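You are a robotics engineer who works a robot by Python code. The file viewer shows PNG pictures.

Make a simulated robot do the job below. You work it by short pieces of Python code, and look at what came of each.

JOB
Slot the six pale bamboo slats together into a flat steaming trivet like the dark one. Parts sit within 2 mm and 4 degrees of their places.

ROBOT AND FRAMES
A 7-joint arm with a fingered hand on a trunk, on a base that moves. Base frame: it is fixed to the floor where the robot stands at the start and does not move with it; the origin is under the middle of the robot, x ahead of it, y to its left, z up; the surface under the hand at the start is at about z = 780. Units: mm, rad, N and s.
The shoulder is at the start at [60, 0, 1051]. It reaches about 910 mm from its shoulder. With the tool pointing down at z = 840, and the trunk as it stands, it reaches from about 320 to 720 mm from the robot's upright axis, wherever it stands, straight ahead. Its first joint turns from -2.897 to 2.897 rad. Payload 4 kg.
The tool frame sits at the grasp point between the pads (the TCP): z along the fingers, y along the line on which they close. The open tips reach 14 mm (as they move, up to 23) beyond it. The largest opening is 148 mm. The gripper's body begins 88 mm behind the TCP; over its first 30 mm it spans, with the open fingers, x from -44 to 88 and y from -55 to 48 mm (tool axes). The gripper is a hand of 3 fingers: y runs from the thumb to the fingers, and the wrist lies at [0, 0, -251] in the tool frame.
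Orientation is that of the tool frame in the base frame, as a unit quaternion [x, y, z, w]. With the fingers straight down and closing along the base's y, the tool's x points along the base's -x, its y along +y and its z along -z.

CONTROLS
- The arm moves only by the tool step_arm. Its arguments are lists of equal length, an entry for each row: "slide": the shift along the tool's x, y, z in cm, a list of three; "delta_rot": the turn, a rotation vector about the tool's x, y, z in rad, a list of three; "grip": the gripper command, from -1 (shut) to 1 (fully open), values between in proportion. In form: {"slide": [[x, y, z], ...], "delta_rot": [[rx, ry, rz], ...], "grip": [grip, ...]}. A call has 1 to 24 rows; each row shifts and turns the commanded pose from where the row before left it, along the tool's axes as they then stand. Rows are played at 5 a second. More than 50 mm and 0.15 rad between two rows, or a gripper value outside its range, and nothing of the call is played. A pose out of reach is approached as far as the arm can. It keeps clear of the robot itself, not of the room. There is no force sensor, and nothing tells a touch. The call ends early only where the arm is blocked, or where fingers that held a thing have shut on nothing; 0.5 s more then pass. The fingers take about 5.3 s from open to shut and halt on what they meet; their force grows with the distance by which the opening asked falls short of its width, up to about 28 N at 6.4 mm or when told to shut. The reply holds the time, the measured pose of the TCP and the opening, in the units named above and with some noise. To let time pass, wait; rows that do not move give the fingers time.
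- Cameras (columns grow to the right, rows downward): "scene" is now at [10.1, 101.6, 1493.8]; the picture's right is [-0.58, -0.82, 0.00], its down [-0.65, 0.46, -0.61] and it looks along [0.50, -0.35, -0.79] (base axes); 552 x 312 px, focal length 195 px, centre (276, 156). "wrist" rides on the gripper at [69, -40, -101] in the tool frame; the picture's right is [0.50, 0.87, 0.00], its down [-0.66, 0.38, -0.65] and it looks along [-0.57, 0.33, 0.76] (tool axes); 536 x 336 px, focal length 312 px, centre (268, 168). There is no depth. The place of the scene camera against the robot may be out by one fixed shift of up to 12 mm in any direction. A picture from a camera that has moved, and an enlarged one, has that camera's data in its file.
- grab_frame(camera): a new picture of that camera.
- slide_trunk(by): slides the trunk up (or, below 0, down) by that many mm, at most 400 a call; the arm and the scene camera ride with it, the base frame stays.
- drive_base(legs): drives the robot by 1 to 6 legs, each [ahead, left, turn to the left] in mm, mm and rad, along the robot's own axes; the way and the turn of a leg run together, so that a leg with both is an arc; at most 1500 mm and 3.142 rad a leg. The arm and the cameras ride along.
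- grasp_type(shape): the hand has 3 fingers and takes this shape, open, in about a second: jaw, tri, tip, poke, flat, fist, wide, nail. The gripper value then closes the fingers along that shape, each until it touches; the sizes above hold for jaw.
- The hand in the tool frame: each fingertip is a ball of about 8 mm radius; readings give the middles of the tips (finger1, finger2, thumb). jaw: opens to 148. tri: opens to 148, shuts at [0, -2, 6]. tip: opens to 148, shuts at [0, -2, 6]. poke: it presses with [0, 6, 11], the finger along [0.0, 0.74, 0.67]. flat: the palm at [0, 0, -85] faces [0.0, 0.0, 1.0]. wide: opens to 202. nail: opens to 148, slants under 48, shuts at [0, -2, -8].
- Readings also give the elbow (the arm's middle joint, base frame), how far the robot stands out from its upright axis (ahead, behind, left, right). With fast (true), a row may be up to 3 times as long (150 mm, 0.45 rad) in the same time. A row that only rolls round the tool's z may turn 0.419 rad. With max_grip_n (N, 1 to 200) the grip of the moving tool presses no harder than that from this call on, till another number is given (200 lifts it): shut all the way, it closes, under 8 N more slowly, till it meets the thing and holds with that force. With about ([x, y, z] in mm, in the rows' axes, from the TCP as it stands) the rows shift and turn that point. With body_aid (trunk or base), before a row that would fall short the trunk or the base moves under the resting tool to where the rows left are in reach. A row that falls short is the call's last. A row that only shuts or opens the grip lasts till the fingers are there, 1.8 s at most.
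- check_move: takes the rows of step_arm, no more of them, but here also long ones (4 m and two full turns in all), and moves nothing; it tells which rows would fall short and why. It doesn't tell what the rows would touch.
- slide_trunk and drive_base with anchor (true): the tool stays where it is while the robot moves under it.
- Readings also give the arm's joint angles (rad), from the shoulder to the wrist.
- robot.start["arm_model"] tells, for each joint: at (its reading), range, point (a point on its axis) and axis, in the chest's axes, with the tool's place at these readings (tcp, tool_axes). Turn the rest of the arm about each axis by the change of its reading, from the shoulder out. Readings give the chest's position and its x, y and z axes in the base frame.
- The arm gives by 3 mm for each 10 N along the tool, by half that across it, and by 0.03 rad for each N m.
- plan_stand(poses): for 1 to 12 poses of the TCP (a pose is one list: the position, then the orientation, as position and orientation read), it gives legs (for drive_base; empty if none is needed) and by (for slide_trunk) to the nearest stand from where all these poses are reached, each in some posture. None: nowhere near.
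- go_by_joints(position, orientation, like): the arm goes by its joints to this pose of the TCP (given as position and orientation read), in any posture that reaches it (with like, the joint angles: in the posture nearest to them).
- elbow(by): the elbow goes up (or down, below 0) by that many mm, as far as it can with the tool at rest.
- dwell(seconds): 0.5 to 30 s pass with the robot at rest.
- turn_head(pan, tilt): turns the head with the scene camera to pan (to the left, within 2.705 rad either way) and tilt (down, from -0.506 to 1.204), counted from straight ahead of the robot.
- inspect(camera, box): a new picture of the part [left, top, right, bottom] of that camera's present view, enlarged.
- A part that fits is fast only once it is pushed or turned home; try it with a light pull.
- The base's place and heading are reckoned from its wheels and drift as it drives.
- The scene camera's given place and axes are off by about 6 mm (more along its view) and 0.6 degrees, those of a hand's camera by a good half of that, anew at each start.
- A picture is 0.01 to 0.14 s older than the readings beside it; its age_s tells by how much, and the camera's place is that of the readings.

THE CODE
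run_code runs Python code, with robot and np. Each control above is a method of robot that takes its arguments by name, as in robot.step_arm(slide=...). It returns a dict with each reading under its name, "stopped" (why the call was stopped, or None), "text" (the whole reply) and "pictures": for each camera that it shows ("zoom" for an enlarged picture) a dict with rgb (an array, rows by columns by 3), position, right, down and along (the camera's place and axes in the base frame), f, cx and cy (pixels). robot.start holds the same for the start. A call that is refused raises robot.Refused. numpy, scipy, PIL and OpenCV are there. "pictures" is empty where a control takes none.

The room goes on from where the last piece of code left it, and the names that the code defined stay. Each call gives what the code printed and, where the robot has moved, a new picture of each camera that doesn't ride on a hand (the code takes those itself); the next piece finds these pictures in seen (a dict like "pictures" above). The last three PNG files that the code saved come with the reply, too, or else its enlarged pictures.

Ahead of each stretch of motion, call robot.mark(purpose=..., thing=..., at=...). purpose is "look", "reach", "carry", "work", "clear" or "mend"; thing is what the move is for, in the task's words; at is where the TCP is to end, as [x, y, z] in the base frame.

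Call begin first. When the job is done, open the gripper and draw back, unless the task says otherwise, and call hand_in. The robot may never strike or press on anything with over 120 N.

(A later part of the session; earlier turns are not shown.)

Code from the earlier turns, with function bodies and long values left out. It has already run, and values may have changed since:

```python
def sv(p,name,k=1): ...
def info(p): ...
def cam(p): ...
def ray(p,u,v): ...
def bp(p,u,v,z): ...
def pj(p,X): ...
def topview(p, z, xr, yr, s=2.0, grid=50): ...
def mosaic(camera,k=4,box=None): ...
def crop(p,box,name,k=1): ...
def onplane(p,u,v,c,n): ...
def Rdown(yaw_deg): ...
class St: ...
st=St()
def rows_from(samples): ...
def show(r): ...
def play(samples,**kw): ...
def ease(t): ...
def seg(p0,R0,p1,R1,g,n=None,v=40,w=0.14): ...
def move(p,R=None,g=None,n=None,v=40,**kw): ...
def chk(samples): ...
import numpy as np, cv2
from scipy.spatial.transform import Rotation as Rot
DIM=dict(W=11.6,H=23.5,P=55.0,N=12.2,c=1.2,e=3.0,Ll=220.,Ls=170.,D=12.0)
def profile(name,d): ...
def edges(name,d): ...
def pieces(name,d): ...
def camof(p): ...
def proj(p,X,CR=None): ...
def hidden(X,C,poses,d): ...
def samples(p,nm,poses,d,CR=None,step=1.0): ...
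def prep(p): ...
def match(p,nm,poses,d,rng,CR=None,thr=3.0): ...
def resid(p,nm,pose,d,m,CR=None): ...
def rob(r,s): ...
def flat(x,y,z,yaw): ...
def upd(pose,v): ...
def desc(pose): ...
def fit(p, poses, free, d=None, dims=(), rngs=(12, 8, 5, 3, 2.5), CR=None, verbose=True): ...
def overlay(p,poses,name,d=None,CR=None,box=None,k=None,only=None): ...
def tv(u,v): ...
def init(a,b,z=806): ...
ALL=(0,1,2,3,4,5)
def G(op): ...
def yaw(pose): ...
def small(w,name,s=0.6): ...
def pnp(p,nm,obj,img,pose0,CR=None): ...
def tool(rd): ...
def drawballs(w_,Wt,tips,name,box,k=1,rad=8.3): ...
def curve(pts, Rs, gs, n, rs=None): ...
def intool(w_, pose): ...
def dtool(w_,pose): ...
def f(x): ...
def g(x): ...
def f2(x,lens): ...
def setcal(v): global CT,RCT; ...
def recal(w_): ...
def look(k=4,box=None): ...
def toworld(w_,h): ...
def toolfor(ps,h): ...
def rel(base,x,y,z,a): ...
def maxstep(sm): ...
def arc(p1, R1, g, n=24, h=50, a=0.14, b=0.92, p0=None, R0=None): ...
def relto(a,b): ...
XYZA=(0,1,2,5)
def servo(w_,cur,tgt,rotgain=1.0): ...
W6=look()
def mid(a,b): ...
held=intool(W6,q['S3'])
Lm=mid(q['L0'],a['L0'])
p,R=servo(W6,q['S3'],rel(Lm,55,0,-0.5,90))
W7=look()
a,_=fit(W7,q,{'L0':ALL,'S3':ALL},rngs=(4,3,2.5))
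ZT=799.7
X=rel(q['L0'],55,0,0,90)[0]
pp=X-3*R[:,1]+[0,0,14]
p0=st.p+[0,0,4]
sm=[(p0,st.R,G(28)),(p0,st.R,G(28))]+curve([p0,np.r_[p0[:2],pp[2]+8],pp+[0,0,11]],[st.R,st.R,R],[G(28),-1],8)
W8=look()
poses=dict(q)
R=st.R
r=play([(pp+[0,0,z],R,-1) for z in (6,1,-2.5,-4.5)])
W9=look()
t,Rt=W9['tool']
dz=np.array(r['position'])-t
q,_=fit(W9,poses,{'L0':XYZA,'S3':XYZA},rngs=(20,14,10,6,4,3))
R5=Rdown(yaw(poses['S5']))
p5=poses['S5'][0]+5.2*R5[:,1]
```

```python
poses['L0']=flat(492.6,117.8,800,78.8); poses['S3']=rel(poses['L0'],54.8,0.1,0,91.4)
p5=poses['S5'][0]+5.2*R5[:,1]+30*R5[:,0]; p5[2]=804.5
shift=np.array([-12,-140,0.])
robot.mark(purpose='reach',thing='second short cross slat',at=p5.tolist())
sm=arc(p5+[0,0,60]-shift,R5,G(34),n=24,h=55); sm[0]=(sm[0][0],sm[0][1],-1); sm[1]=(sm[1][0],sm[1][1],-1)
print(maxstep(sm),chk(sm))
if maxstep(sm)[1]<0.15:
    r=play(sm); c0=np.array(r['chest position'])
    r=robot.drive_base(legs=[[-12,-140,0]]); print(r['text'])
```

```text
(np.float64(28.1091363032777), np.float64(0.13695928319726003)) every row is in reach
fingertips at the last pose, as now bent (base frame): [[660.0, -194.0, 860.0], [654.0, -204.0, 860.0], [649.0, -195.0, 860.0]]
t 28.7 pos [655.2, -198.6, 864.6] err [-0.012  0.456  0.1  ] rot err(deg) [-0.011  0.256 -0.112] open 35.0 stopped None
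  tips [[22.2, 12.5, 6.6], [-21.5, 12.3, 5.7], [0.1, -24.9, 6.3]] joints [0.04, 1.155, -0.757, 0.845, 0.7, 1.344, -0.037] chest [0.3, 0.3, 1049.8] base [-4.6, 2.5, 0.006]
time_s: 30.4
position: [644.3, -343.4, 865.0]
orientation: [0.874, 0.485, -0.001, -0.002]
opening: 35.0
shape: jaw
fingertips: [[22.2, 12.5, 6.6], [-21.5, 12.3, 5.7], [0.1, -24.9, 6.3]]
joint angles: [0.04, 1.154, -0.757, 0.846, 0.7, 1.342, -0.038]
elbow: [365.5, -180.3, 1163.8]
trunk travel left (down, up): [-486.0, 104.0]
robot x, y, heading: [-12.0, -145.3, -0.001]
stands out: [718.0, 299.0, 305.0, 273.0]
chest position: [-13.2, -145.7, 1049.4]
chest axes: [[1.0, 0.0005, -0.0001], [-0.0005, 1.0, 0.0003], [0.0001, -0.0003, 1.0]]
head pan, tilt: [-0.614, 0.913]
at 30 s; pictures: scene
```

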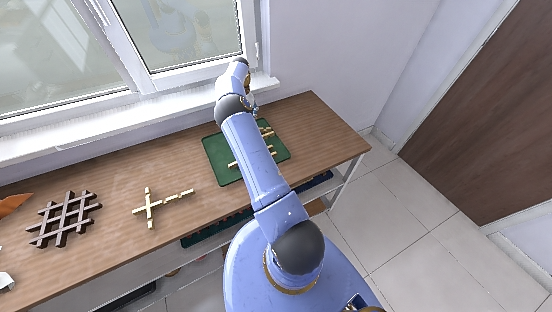

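```python
Z=Rot.from_euler('z',0.0005).as_matrix()
st.p=Z@st.p+np.array([-12.6,-145.6,0]); st.R=Z@st.R; st.last=r; show(r)
def coarse(p,poses,nms,rad=12,step=1.0,zs=(0,),yaws=(0,)):
    prep(p)
    if 'gx' not in p:
        gr=cv2.GaussianBlur(p['rgb'].astype('float32')[...,:2].mean(2),(0,0),3.5); p['gx']=cv2.Sobel(gr,cv2.CV_32F,1,0)/8*~p['mask']; p['gy']=cv2.Sobel(gr,cv2.CV_32F,0,1)/8*~p['mask']
    X=[];N=[]
    for nm in nms:
        I,T,uv,n=samples(p,nm,poses,DIM,step=2.0); A,B=edges(nm,DIM); X.append((A[I]+(B[I]-A[I])*T[:,None])@poses[nm][1].T+poses[nm][0]); N.append(n)
    X=np.concatenate(X);N=np.concatenate(N); h,w_=p['gx'].shape; best=(-1,); c=X.mean(0)
    for ya in yaws:
      Q=Rot.from_euler('z',ya,degrees=True).as_matrix(); Y=(X-c)@Q.T+c
      for dz in zs:
        for dx in np.arange(-rad,rad+.01,step):
            for dy in np.arange(-rad,rad+.01,step):
                uv=proj(p,Y+[dx,dy,dz]).astype(int); ok=(uv[:,0]>=0)&(uv[:,0]<w_)&(uv[:,1]>=0)&(uv[:,1]<h); u,v=uv[ok].T
                s=np.sqrt(np.abs(p['gx'][v,u]*N[ok,0]+p['gy'][v,u]*N[ok,1])).sum()
                if s>best[0]: best=(s,np.array([dx,dy,dz]),Q,ya)
    out=dict(poses)
    for nm in nms: out[nm]=(best[2]@(poses[nm][0]-c)+c+best[1],best[2]@poses[nm][1])
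    print('coarse',nms,best[1],best[3]); return out
FINE=(8,5,3,2.5)
W10=look()
q=coarse(W10,poses,['S5'],rad=30); q=coarse(W10,q,['S4'],rad=10)
q,_=fit(W10,q,{'S5':XYZA,'S4':XYZA},rngs=FINE)
overlay(W10,q,'a.png',box=(0,0,2144,1344),k=0.6,only=['S4','S5','S2','S1'])
```

```text
t 30.4 pos [644.3, -343.4, 865.0] err [1.588 0.929 0.5  ] rot err(deg) [0.145 0.211 0.015] open 35.0 stopped None
  tips [[22.2, 12.5, 6.6], [-21.5, 12.3, 5.7], [0.1, -24.9, 6.3]] joints [0.04, 1.154, -0.757, 0.846, 0.7, 1.342, -0.038] chest [-13.2, -145.7, 1049.4] base [-12.0, -145.3, -0.001]
coarse ['S5'] [-2. -5.  0.] 0
coarse ['S4'] [-1. -4.  0.] 0
S5 [ 621.407 -365.635  804.671   58.007    0.       0.   ] n 729 med|r| 0.24
S4 [ 558.652 -349.597  804.299   82.184    0.       0.   ] n 467 med|r| 0.47
at 30 s; pictures: a.png
```

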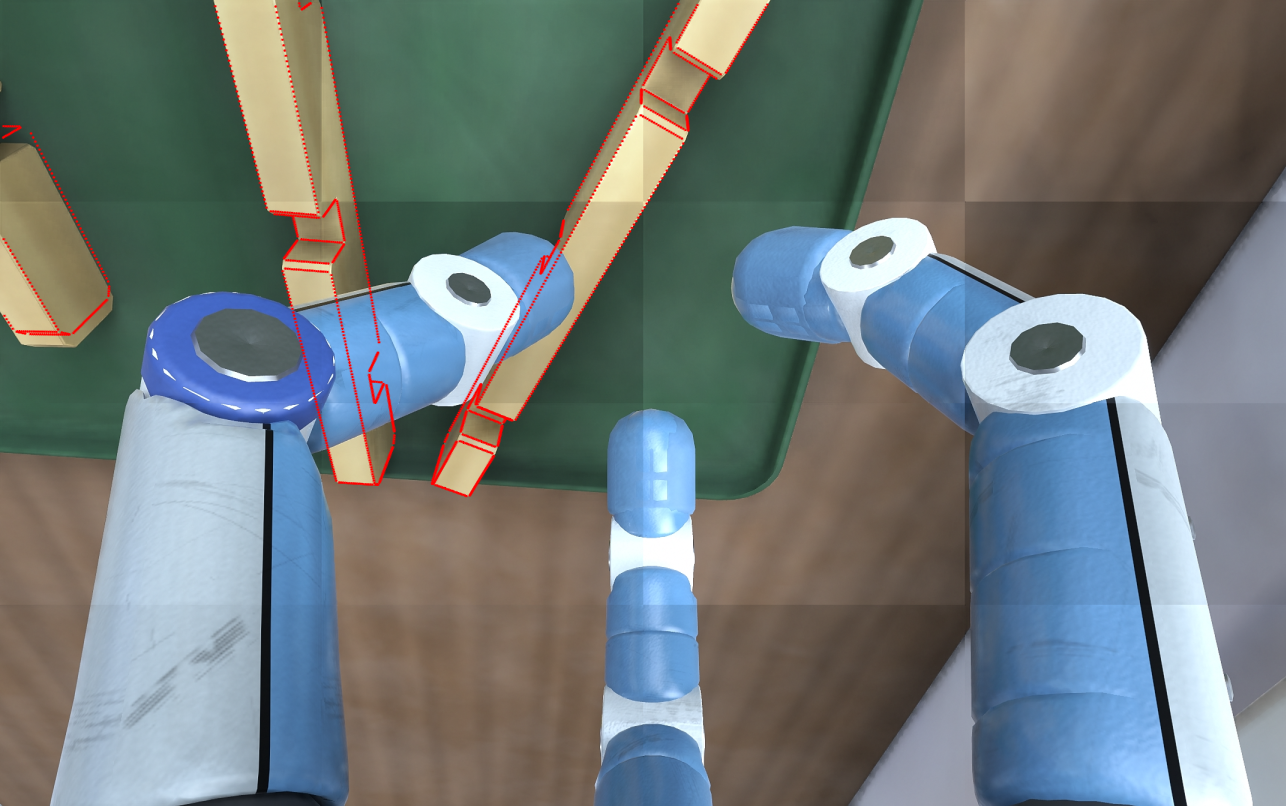

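```python
for k in ('L0','S3','S1','S2'): poses[k]=(poses[k][0]+[-1.3,-4.3,0],poses[k][1])
poses['S5']=q['S5']; poses['S4']=q['S4']
def grippose(ps,off,top=1.8,y=-5.0):
    R=Rdown(yaw(ps)+0.5); return ps[0]+off*ps[1][:,0]-y*R[:,1]+[0,0,top],R
def pick(nm,off,others,top=1.8,n=8):
    global poses,held,Wa,Wb
    p,R=grippose(poses[nm],off,top)
    play(curve([st.p,p+[0,0,22],p],[st.R,R,R],st.g,n))
    Wa=look(); q=coarse(Wa,poses,[nm],rad=8,step=0.5); q,_=fit(Wa,q,{k:XYZA for k in [nm]+others},rngs=(14,)+FINE); d=dtool(Wa,q[nm]); print(d); poses=dict(q)
    ey=d[1]+off*np.radians(d[3])+5.0
    if abs(ey)>1.0 or abs(d[0]+off)>1.6 or abs(d[2]-top)>1.2:
        print('NOT CLOSED',ey); overlay(Wa,q,'a.png',box=(0,0,2144,1344),k=0.6,only=[nm]); return False
    shut(nm); return True
def shut(nm,pre=[]):
    global held,Wb
    play(pre+[(pre[-1][0] if pre else st.p,pre[-1][1] if pre else st.R,-1)],max_grip_n=15)
    Wb=look(); q,_=fit(Wb,poses,{nm:ALL},rngs=(18,14,10,8,5,3,2.5)); held=intool(Wb,q[nm]); print('held',dtool(Wb,q[nm]))
    overlay(Wb,q,'a.png',box=(0,0,2144,1344),k=0.6,only=[nm])
robot.mark(purpose='reach',thing='second short cross slat',at=grippose(poses['S5'],30)[0].tolist())
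pick('S5',30,['S4'])
```

```text
t 32.5 pos [642.8, -339.8, 807.6] err [1.235 3.003 1.129] rot err(deg) [0.044 0.156 0.058] open 35.0 stopped None
  tips [[22.2, 12.5, 6.6], [-21.5, 12.3, 5.7], [0.1, -24.9, 6.3]] joints [0.037, 1.22, -0.719, 0.894, 0.714, 1.234, -0.061] chest [-11.8, -143.5, 1051.9] base [-11.9, -144.9, -0.001]
coarse ['S5'] [0.  0.5 0. ] 0
S5 [ 621.563 -365.185  804.336   58.059    0.       0.   ] n 999 med|r| 0.27
S4 [ 558.35  -349.043  803.317   82.236    0.       0.   ] n 227 med|r| 0.19
[-30.854  -5.3     2.659   0.479   0.12   -0.192]
t 34.4 pos [642.9, -339.8, 807.1] err [1.335 3.003 0.629] rot err(deg) [0.044 0.156 0.058] open 11.8 stopped None
  tips [[6.1, 3.8, 3.4], [-4.9, 3.8, 5.6], [0.0, -18.6, 6.4]] joints [0.037, 1.22, -0.717, 0.894, 0.714, 1.232, -0.063] chest [-11.7, -143.5, 1051.9] base [-11.9, -144.9, -0.001]
S5 [ 620.581 -364.365  805.43    58.113   -0.491   -2.887] n 905 med|r| 0.18
held [-30.7    -6.619   1.314   0.424   0.604  -3.067]
at 34 s; pictures: scene, a.png
```

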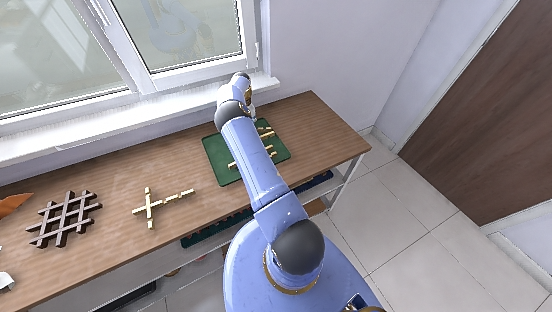

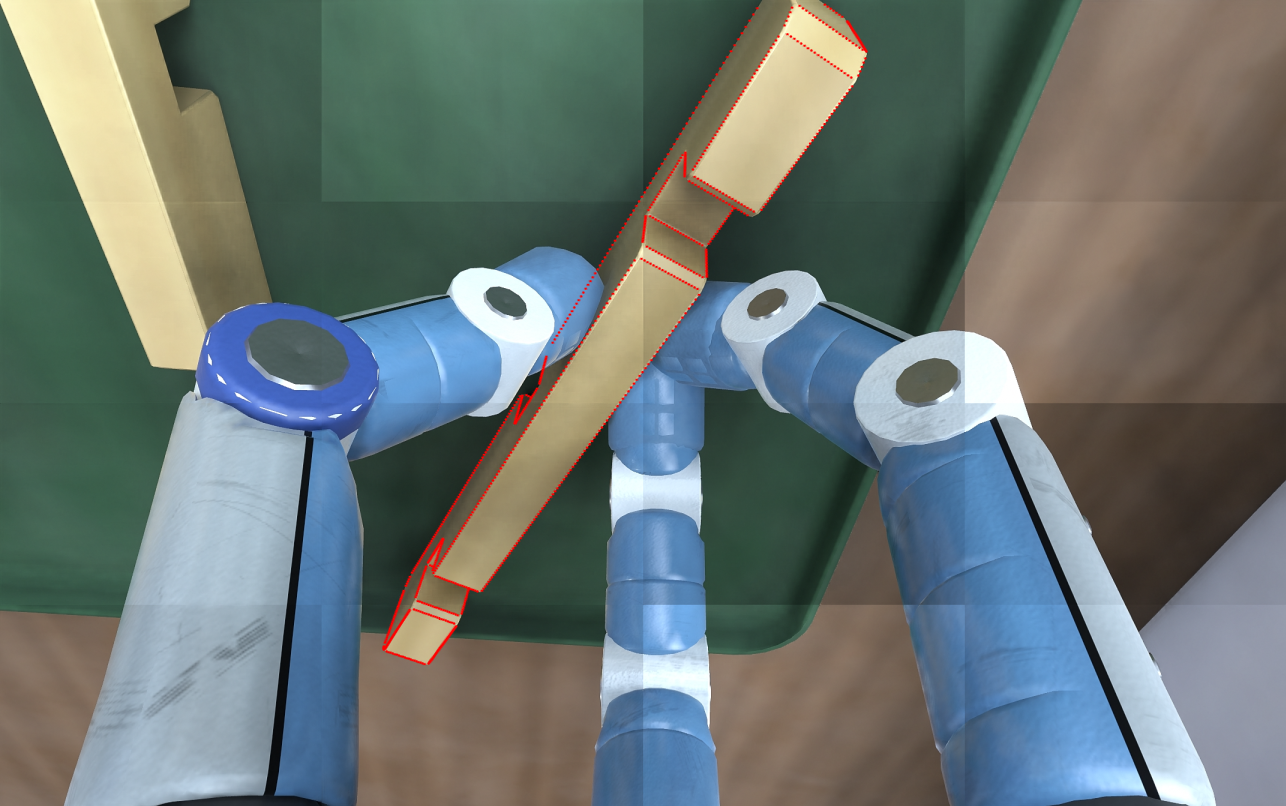

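```python
def measure(nm,base,rad=8,name='a.png'):
    global poses,held,Wm
    Wm=look(); q={k:poses[k] for k in base}; q[nm]=toworld(Wm,held)
    if rad: q=coarse(Wm,q,base,rad=rad,step=rad/10,zs=(-2,0,2))
    q,_=fit(Wm,q,{**{k:XYZA for k in base},nm:ALL},rngs=(12,)+FINE)
    held=intool(Wm,q[nm]); poses.update(q); print('held',dtool(Wm,q[nm]))
    for k in q:
        if k!='L0': print(' rel',k,desc(relto(q['L0'],q[k])))
    a,_=fit(Wm,q,{k:ALL for k in q},rngs=(4,3,2.5),verbose=False)
    for k in q:
        if k!='L0': print(' rel6',k,desc(relto(a['L0'],a[k])))
    overlay(Wm,q,name,box=(0,0,2144,1344),k=0.6); return q,a
p,R=toolfor(rel(poses['L0'],-55,0,32,90),held)
sm=arc(p,R,-1,n=24,h=50); print(maxstep(sm),chk(sm))
robot.mark(purpose='carry',thing='second short cross slat',at=(p-[0,0,27]).tolist())
r=play(sm)
q,a=measure('S5',['L0','S3'])
```

```text
(np.float64(32.24305568132142), np.float64(0.13667730287437507)) every row is in reach
fingertips at the last pose, as now bent (base frame): [[447.0, 79.0, 830.0], [458.0, 76.0, 829.0], [449.0, 55.0, 829.0]]
t 39.5 pos [452.1, 74.7, 833.2] err [0.407 2.865 0.553] rot err(deg) [0.147 0.165 0.076] open 11.7 stopped None
  tips [[6.1, 3.8, 3.4], [-4.9, 3.8, 5.6], [0.0, -18.6, 6.4]] joints [-0.817, 0.654, -0.391, 1.805, 0.276, 0.766, -1.089] chest [-11.8, -143.3, 1052.0] base [-11.9, -144.9, -0.001]
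coarse ['L0', 'S3'] [ 2.4 -0.8 -2. ] 0
L0 [493.548 112.453 798.563  78.918   0.      0.   ] n 389 med|r| 0.53
S3 [504.156 166.316 798.611 170.308   0.      0.   ] n 849 med|r| 0.44
S5 [480.85   60.6   831.904 168.831  -0.64   -0.123] n 855 med|r| 0.19
held [-30.757  -6.583   1.471   0.442   1.093  -3.044]
 rel S3 [54.898 -0.057  0.048 91.39   0.     0.   ]
 rel S5 [-53.327   2.494  33.341  89.913  -0.64   -0.123]
 rel6 S3 [55.02  -0.453 -0.523 91.104 -0.343 -0.848]
 rel6 S5 [-52.981   2.288  33.502  89.697  -1.037   0.216]
at 39 s; pictures: scene, a.png
```

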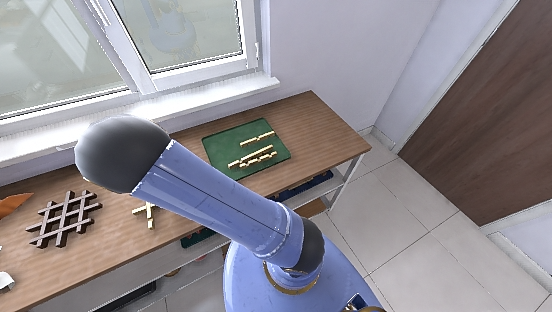

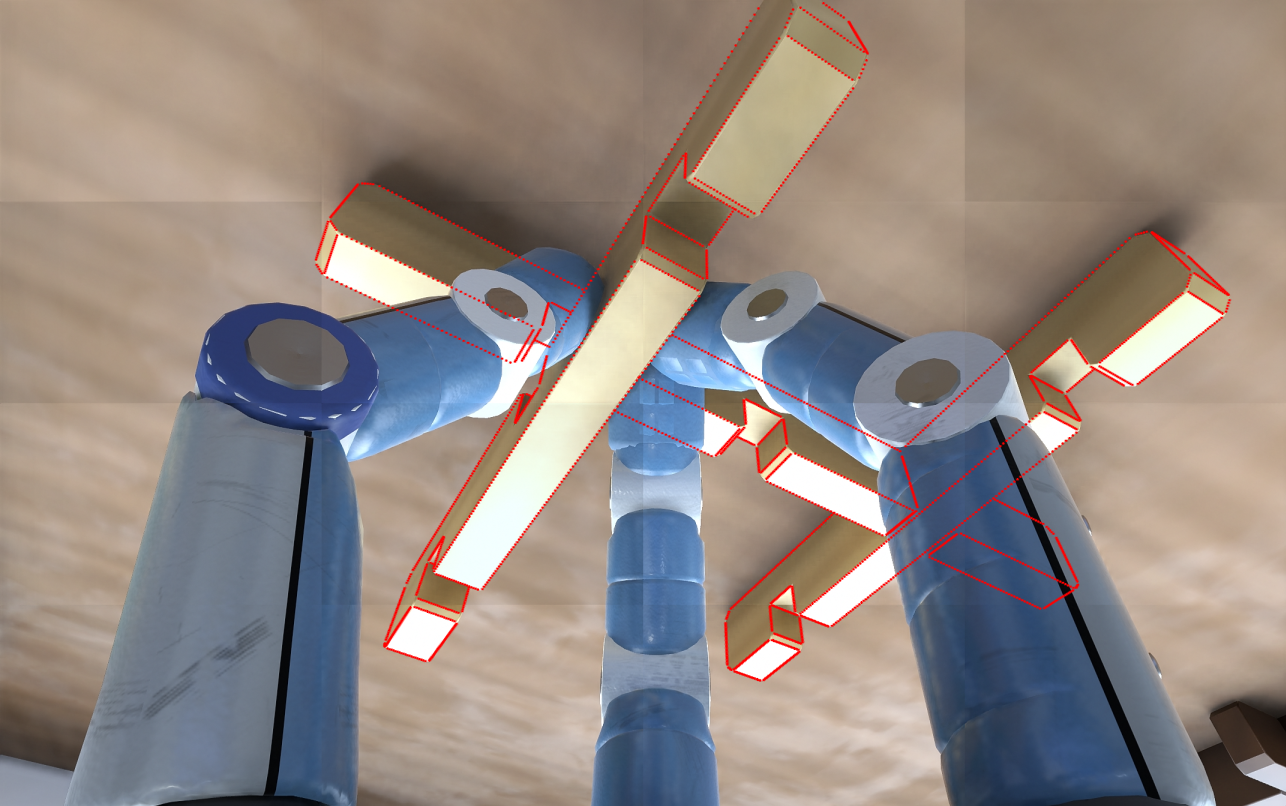

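```python
p,R=servo(Wm,q['S5'],rel(q['L0'],-55,0,15.5,90))
r=play(curve([st.p,p+[0,0,10],p],[st.R,R,R],-1,5))
q,a=measure('S5',['L0','S3'],rad=3)
e=desc(relto(q['L0'],q['S5']))
if abs(e[0]+55)<1 and abs(e[1])<1:
    p,R=servo(Wm,q['S5'],rel(q['L0'],-55,0,4.0,90))
    robot.mark(purpose='work',thing='second short cross slat into its notch',at=p.tolist())
    r=play([(p+[0,0,z],R,-1) for z in (9,7,4.5,2,0)])
    q,a=measure('S5',['L0','S3'],rad=3)
```

```text
t 40.9 pos [453.9, 72.2, 816.1] err [0.107 2.527 1.652] rot err(deg) [ 0.121  0.331 -0.114] open 11.7 stopped None
  tips [[6.1, 3.8, 3.4], [-4.9, 3.8, 5.6], [0.0, -18.6, 6.4]] joints [-0.805, 0.691, -0.377, 1.81, 0.284, 0.721, -1.096] chest [-11.9, -143.4, 1052.0] base [-11.9, -144.9, -0.001]
coarse ['L0', 'S3'] [0.6 0.3 0. ] 0
L0 [493.464 112.088 799.481  78.937   0.      0.   ] n 402 med|r| 0.48
S3 [504.083 165.911 799.547 170.247   0.      0.   ] n 787 med|r| 0.45
S5 [482.768  58.026 814.419 168.745  -0.197   0.056] n 854 med|r| 0.19
held [-30.755  -6.583   1.471   0.436   1.092  -3.04 ]
 rel S3 [54.86  -0.093  0.066 91.31   0.     0.   ]
 rel S5 [-55.11    0.124  14.938  89.807  -0.197   0.056]
 rel6 S3 [54.901 -0.194 -0.089 91.246 -0.459 -1.363]
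 rel6 S5 [-55.087  -0.147  14.939  89.846  -0.736   0.083]
t 42.3 pos [453.4, 71.1, 803.5] err [-0.492  1.441  0.09 ] rot err(deg) [-0.171  0.113  0.161] open 11.7 stopped None
  tips [[6.1, 3.8, 3.4], [-4.9, 3.8, 5.6], [0.1, -17.9, 6.1]] joints [-0.801, 0.71, -0.368, 1.817, 0.284, 0.688, -1.1] chest [-11.8, -143.3, 1052.0] base [-11.9, -144.9, -0.001]
coarse ['L0', 'S3'] [-0. -0.  0.] 0
L0 [493.783 112.346 799.068  79.041   0.      0.   ] n 429 med|r| 0.40
S3 [504.174 166.087 799.188 170.195   0.      0.   ] n 707 med|r| 0.48
S5 [482.885  58.208 803.092 169.532   0.419   0.387] n 860 med|r| 0.19
held [-30.744  -6.298   1.428   0.15    0.932  -2.921]
 rel S3 [54.736  0.015  0.119 91.154  0.     0.   ]
 rel S5 [-55.222   0.407   4.024  90.491   0.419   0.387]
 rel6 S3 [54.74  -0.178 -0.093 91.076 -0.432 -1.011]
 rel6 S5 [-55.203   0.31    4.106  90.446  -0.06    0.498]
at 42 s; pictures: scene, a.png
```

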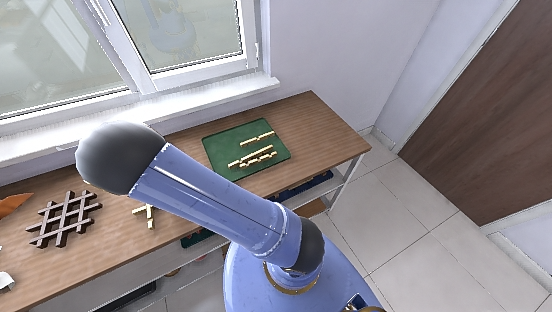

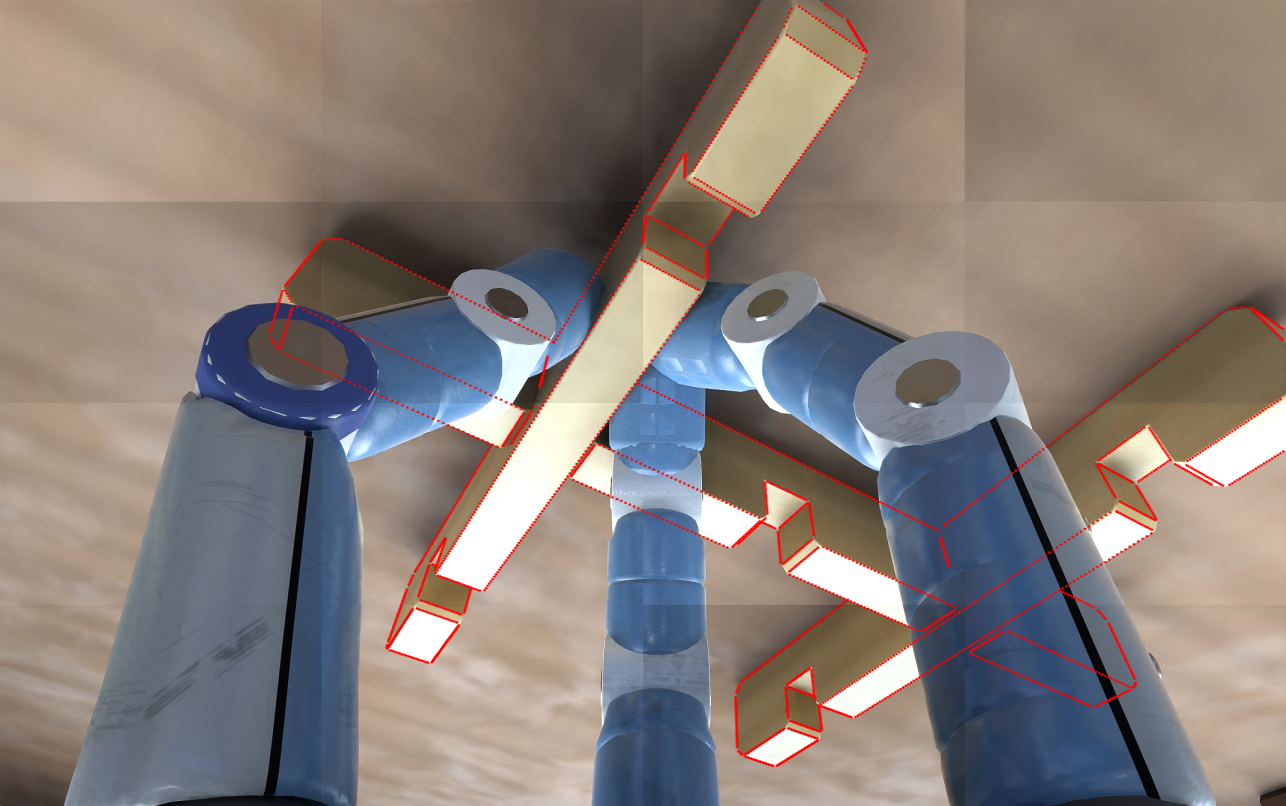

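```python
def release(dx,dy=-0.8):
    p0=st.p; R=st.R; p1=p0+dx*R[:,0]+dy*R[:,1]+[0,0,1.5]
    return [(p0,R,G(22)),(p0+(p1-p0)*0.4,R,G(26)),(p1,R,G(26))]
robot.mark(purpose='clear',thing='second short cross slat',at=(st.p+[0,0,30]).tolist())
sm=release(2.0); sm+=[(sm[-1][0]+[0,0,z],st.R,G(26)) for z in (5,14,26)]
r=play(sm)
def survey(names,rad=4,name='a.png'):
    global Wm
    Wm=look(); q={k:flat(*poses[k][0][:2],poses['L0'][0][2],yaw(poses[k])) for k in names}
    q=coarse(Wm,q,names,rad=rad,step=rad/10,zs=(-2,0,2)); q,_=fit(Wm,q,{k:XYZA for k in names},rngs=(12,)+FINE); poses.update(q)
    for k in q:
        if k!='L0': print(' rel',k,desc(relto(q['L0'],q[k])))
    overlay(Wm,q,name,box=(0,0,2144,1344),k=0.6); return q
q=survey(['L0','S3','S5'])
```

```text
t 44.5 pos [451.5, 70.5, 831.5] err [-0.28   1.263  0.596] rot err(deg) [-0.171  0.113  0.161] open 26.3 stopped None
  tips [[18.5, 8.8, 6.0], [-18.6, 10.6, 5.7], [-0.7, -20.8, 5.3]] joints [-0.817, 0.651, -0.386, 1.82, 0.255, 0.742, -1.082] chest [-11.9, -143.4, 1052.0] base [-11.9, -144.9, -0.001]
coarse ['L0', 'S3', 'S5'] [4.  1.2 0. ] 0
L0 [502.633 112.174 799.66   84.475   0.      0.   ] n 599 med|r| 0.38
S3 [507.832 166.673 799.751 172.611   0.      0.   ] n 687 med|r| 0.41
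S5 [488.387  60.207 797.547 170.795   0.      0.   ] n 221 med|r| 0.73
 rel S3 [54.746  0.073  0.091 88.136  0.     0.   ]
 rel S5 [-53.097   9.176  -2.113  86.32    0.      0.   ]
at 45 s; pictures: scene, a.png
```

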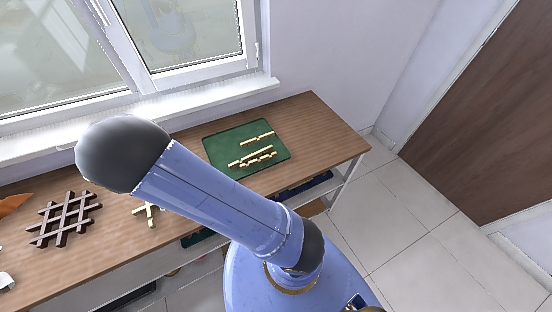

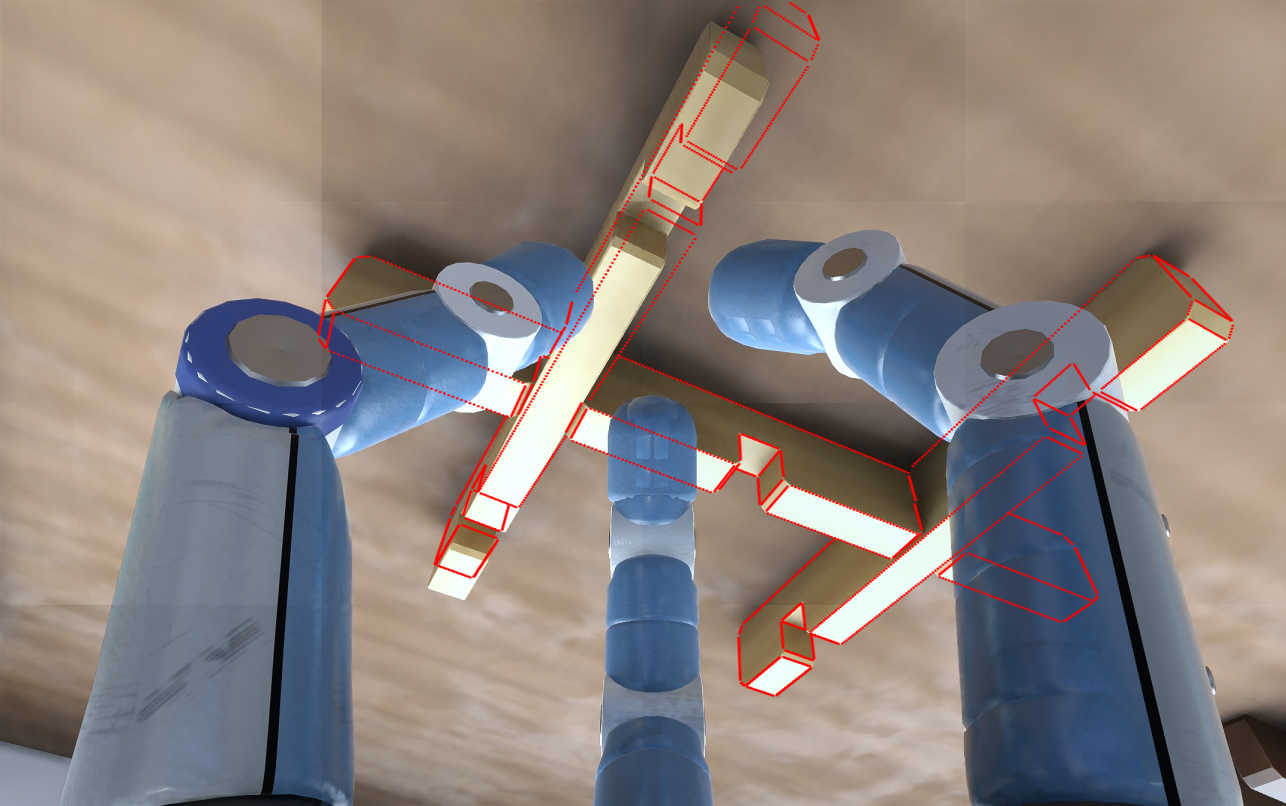

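```python
q['S5']=rel(q['L0'],-55,0,0,90); q=coarse(Wm,q,['S5'],rad=1,step=0.5,zs=(0,1,2),yaws=np.arange(-4,4.1,0.5))
q,_=fit(Wm,q,{k:XYZA for k in q},rngs=(12,)+FINE); poses.update(q)
for k in ('S3','S5'): print(desc(relto(q['L0'],q[k])))
a,_=fit(Wm,q,{'S5':ALL},rngs=FINE)
overlay(Wm,q,'a.png',box=(0,0,2144,1344),k=0.6)
crop(Wm,(650,330,1650,1130),'b.png',1.2)
```

```text
coarse ['S5'] [0.  0.5 0. ] -2.0
L0 [502.63  112.17  799.663  84.477   0.      0.   ] n 593 med|r| 0.37
S3 [507.832 166.673 799.751 172.611   0.      0.   ] n 687 med|r| 0.42
S5 [497.127  57.339 799.896 172.475   0.      0.   ] n 928 med|r| 0.19
[54.75   0.068  0.088 88.134  0.     0.   ]
[-55.106   0.201   0.233  87.998   0.      0.   ]
S5 [497.117  57.341 799.914 172.478  -0.014   0.031] n 927 med|r| 0.19
at 45 s; pictures: a.png, b.png
```

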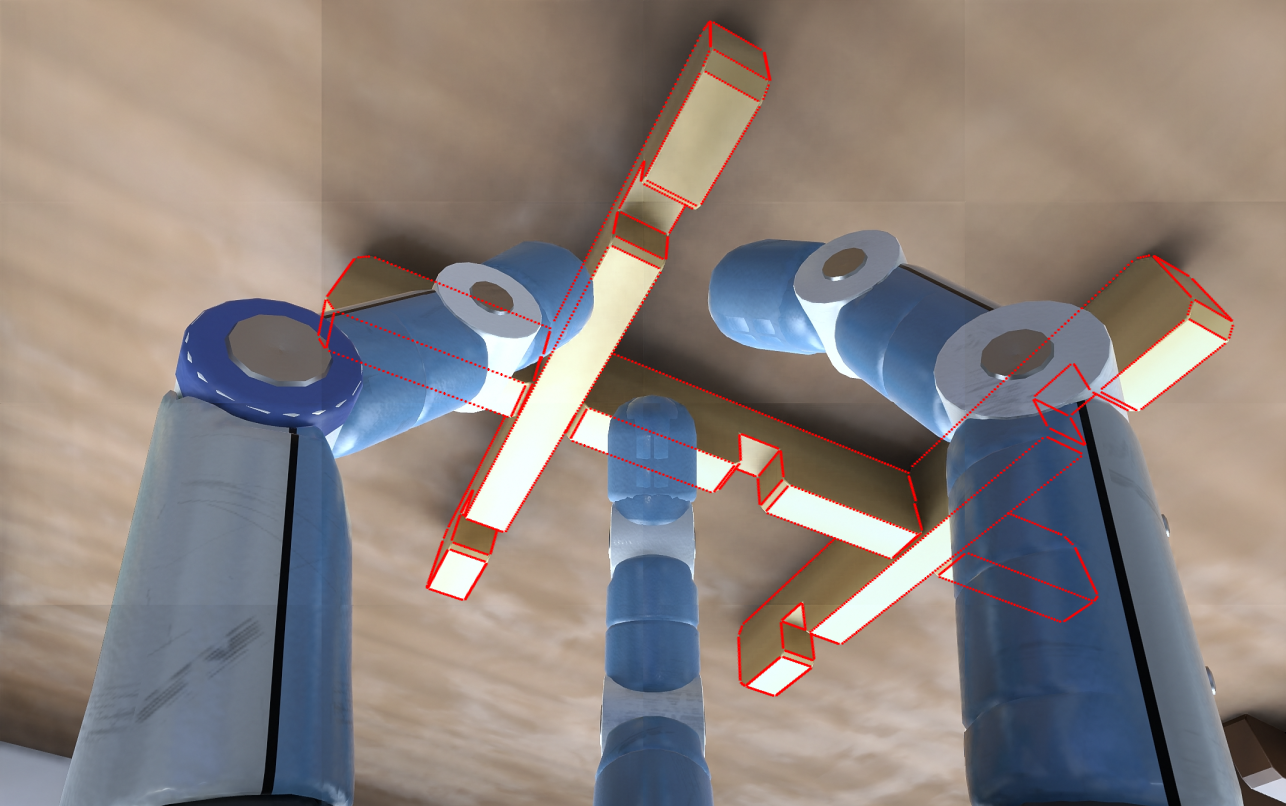

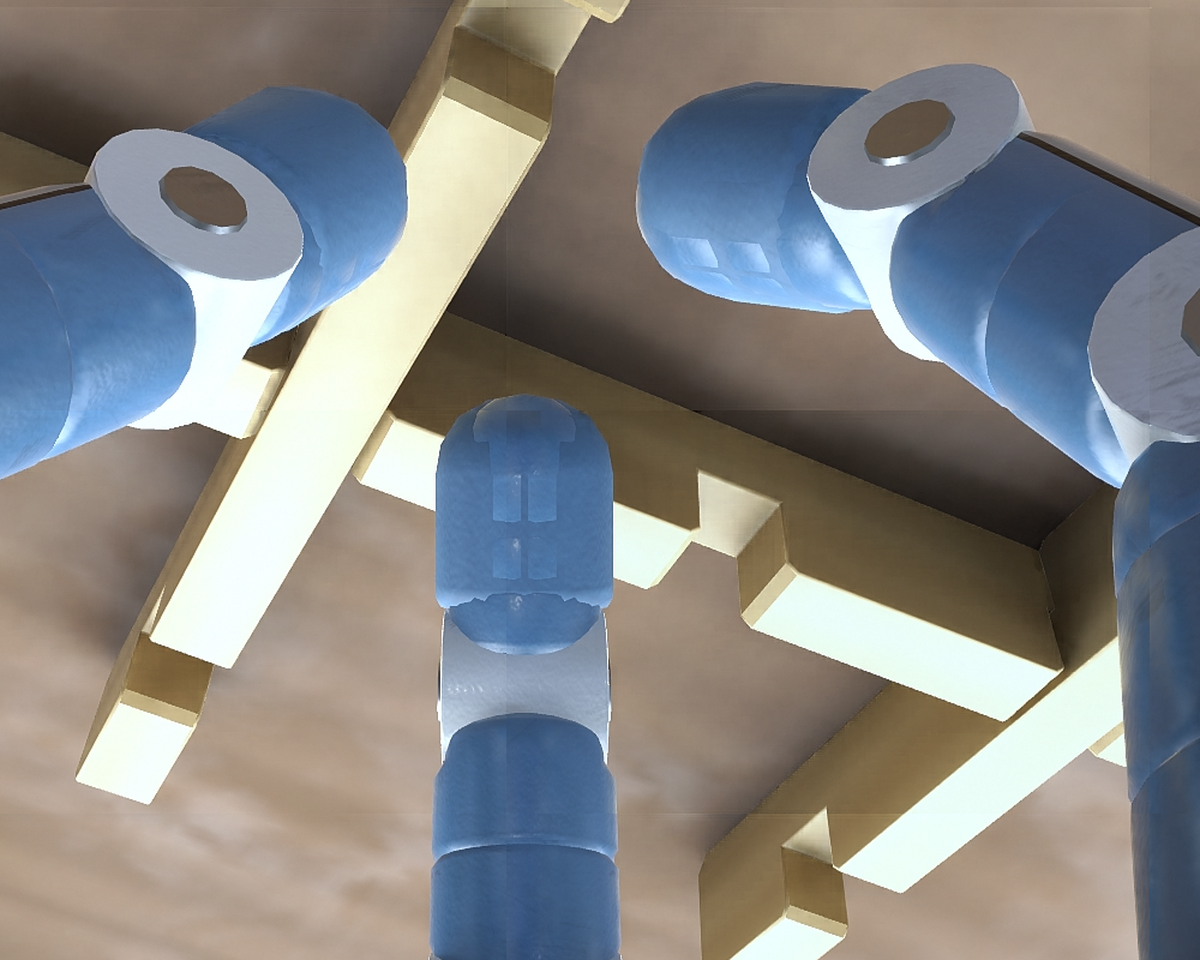

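```python
p,R=grippose(poses['S4'],24.5)
robot.mark(purpose='reach',thing='third slat (rear rail)',at=p.tolist())
sm=curve([st.p,(st.p+p)/2+[0,0,42],p+[0,0,34]],[st.R,Rot.from_matrix([st.R,R]).mean().as_matrix(),R],G(34),17)
print(maxstep(sm),chk(sm))
r=play(sm)
Wh=look()
q=coarse(Wh,poses,['S4'],rad=30); q=coarse(Wh,q,['S2','S1'],rad=6)
q,_=fit(Wh,q,{'S4':XYZA,'S2':XYZA,'S1':XYZA},rngs=FINE)
overlay(Wh,q,'a.png',box=(0,0,2144,1344),k=0.6,only=['S4','S2','S1'])
```

```text
(np.float64(24.8631273219127), np.float64(0.08937231922511957)) every row is in reach
fingertips at the last pose, as now bent (base frame): [[579.0, -307.0, 834.0], [576.0, -344.0, 834.0], [546.0, -321.0, 834.0]]
t 48.6 pos [567.4, -323.2, 840.7] err [0.78  2.199 1.583] rot err(deg) [0.096 0.238 0.046] open 33.6 stopped None
  tips [[21.9, 12.0, 5.9], [-20.5, 13.1, 5.8], [0.4, -24.8, 5.9]] joints [-0.086, 0.932, -0.696, 1.401, 0.639, 1.045, -0.611] chest [-11.8, -143.5, 1052.4] base [-11.9, -144.9, -0.001]
coarse ['S4'] [ 2. -1.  0.] 0
coarse ['S2', 'S1'] [2. 1. 0.] 0
S4 [ 559.979 -349.515  804.517   82.187    0.       0.   ] n 694 med|r| 0.16
S2 [ 487.07  -269.939  803.827   86.495    0.       0.   ] n 240 med|r| 0.31
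S1 [ 449.624 -285.558  802.819   80.508    0.       0.   ] n 198 med|r| 0.44
at 49 s; pictures: scene, a.png
```

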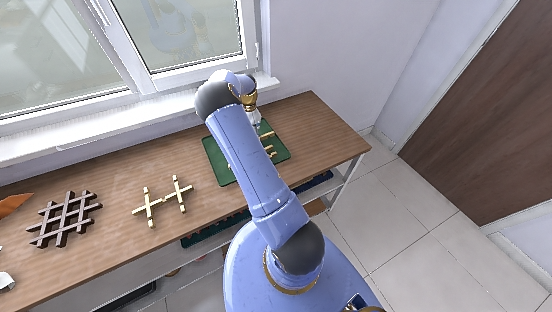

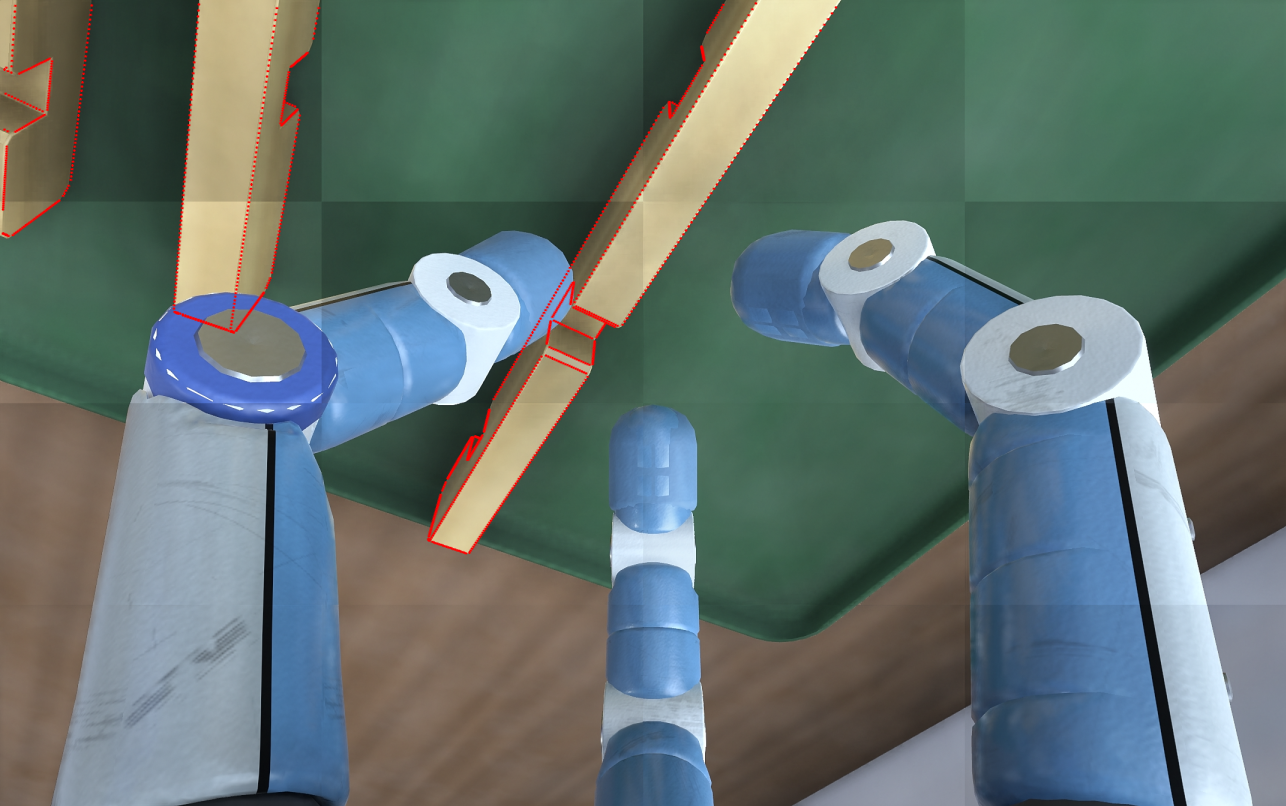

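```python
for k in ('S4','S2'): poses[k]=q[k]
def pick(nm,off,wh,top=1.5,n=5,op=14,y=-5.0):
    global poses,held,Wa,Wb
    p,R=grippose(poses[nm],off,top,y); p=p+st.p-wh['tool'][0]
    play(curve([st.p,p+[0,0,20],p],[st.R,R,R],st.g,n))
    Wa=look(); q=coarse(Wa,poses,[nm],rad=5,step=0.5,zs=(-1.5,0,1.5)); q,_=fit(Wa,q,{nm:XYZA},rngs=(14,)+FINE); d=dtool(Wa,q[nm]); print(d); poses=dict(q)
    ey=d[1]+off*np.radians(d[3])-y
    if abs(ey)>1.0 or abs(d[0]+off)>1.3 or abs(d[2]-top)>1.2:
        print('NOT CLOSED',ey); overlay(Wa,q,'a.png',box=(0,0,2144,1344),k=0.6,only=[nm]); return False
    shut(nm,op); return True
def shut(nm,op,pre=[]):
    global held,Wb
    play(pre+[(pre[-1][0] if pre else st.p,pre[-1][1] if pre else st.R,G(op))])
    Wb=look(); q,_=fit(Wb,poses,{nm:ALL},rngs=(18,14,10,8,5,3,2.5)); held=intool(Wb,q[nm]); print('held',dtool(Wb,q[nm]))
    overlay(Wb,q,'a.png',box=(0,0,2144,1344),k=0.6,only=[nm])
pick('S4',24.5,Wh)
```

```text
t 50.0 pos [567.1, -324.0, 805.2] err [-0.925  2.353 -0.125] rot err(deg) [0.096 0.237 0.18 ] open 33.6 stopped None
  tips [[21.9, 12.0, 5.9], [-20.5, 13.1, 5.8], [0.4, -24.8, 5.9]] joints [-0.065, 0.986, -0.66, 1.403, 0.661, 0.984, -0.623] chest [-11.8, -143.4, 1052.4] base [-11.9, -144.9, -0.001]
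coarse ['S4'] [0.  0.5 0. ] 0
S4 [ 560.151 -349.159  804.285   82.247    0.       0.   ] n 820 med|r| 0.22
[-24.465  -4.398   0.916   0.57   -0.053  -0.234]
t 51.3 pos [567.3, -324.0, 805.1] err [-0.725  2.353 -0.225] rot err(deg) [0.096 0.237 0.18 ] open 18.1 stopped None
  tips [[5.9, 6.1, 1.5], [-6.1, 6.1, 2.3], [0.6, -16.1, 4.5]] joints [-0.065, 0.986, -0.66, 1.403, 0.661, 0.983, -0.623] chest [-11.8, -143.4, 1052.4] base [-11.9, -144.9, -0.001]
S4 [ 559.74  -349.558  806.449   81.876   -1.13    -3.763] n 774 med|r| 0.14
held [-24.917  -4.847  -1.292   0.941   1.084  -3.987]
at 51 s; pictures: scene, a.png
```

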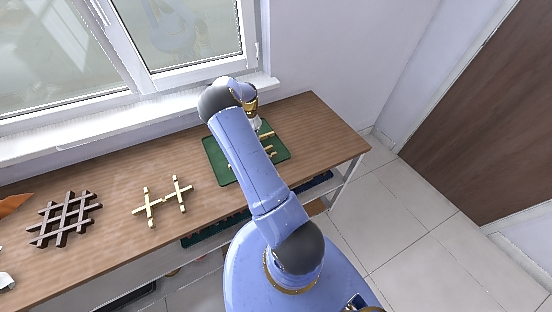

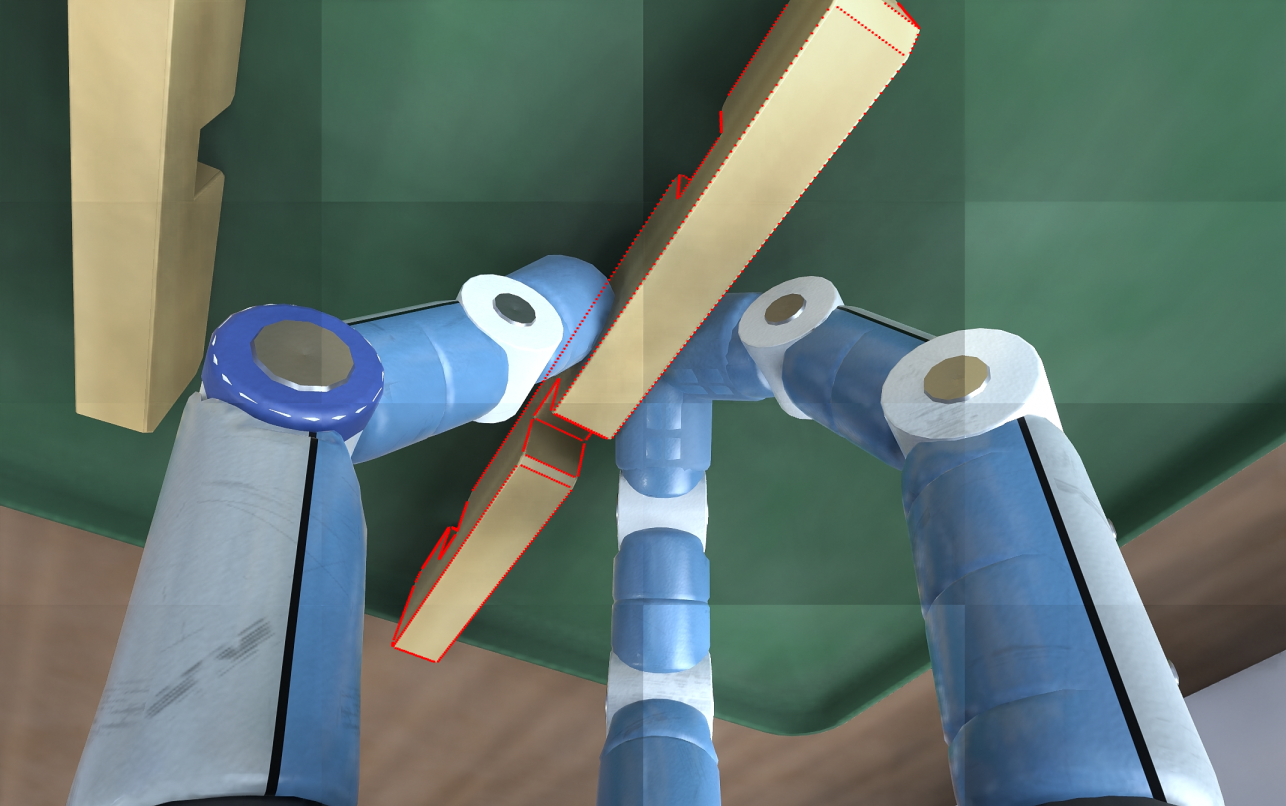

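```python
def railtarget(q,s,z):
    a=rel(q['S3'],s,0,0,0)[0]; b=rel(q['S5'],s,0,0,0)[0]; c=(a+b)/2
    return flat(c[0],c[1],c[2]+z,0.5*np.degrees(np.arctan2(*(a-b)[1::-1]))+0.5*yaw(q['L0']))
p,R=toolfor(railtarget(poses,-55,32),held)
sm=arc(p,R,st.g,n=20,h=48); print(maxstep(sm),chk(sm))
robot.mark(purpose='carry',thing='third slat (rear rail)',at=(p-[0,0,27]).tolist())
r=play(sm)
q,a=measure('S4',['L0','S3','S5'])
print(desc(relto(railtarget(q,-55,0),q['S4'])))
```

```text
(np.float64(38.659197470261816), np.float64(0.007334645779621695)) every row is in reach
fingertips at the last pose, as now bent (base frame): [[570.0, 137.0, 828.0], [569.0, 125.0, 829.0], [548.0, 132.0, 827.0]]
t 55.8 pos [564.5, 132.4, 830.2] err [0.784 3.102 0.445] rot err(deg) [ 0.446  0.069 -0.218] open 16.9 stopped None
  tips [[5.7, 5.9, 3.0], [-5.8, 5.8, 2.9], [-0.2, -16.8, 4.4]] joints [-0.792, 1.08, -0.654, 1.091, 0.634, 1.229, 0.243] chest [-11.8, -143.3, 1051.7] base [-11.9, -144.9, -0.001]
coarse ['L0', 'S3', 'S5'] [-2.4 -2.4  0. ] 0
L0 [500.296 109.75  799.754  84.494   0.      0.   ] n 339 med|r| 0.25
S3 [505.471 164.414 799.394 172.639   0.      0.   ] n 300 med|r| 0.32
S5 [494.9    55.118 799.505 172.565   0.      0.   ] n 488 med|r| 0.56
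S4 [557.063 105.779 830.785  83.995  -1.236   0.029] n 740 med|r| 0.18
held [-25.115  -4.912  -0.369   1.083   1.938  -4.125]
 rel S3 [54.908  0.094 -0.36  88.145  0.     0.   ]
 rel S5 [-54.897   0.13   -0.248  88.071   0.      0.   ]
 rel S4 [  1.494 -56.886  31.031  -0.499  -1.236   0.029]
 rel6 S3 [54.686  0.214  0.038 87.97  -0.16  -0.178]
 rel6 S5 [-55.267   0.314  -1.327  87.9     0.09    0.83 ]
 rel6 S4 [  0.731 -56.626  30.55   -0.581  -1.663  -0.163]
[ 3.305 -2.028 31.335 -0.489 -1.236  0.029]
at 56 s; pictures: scene, a.png
```

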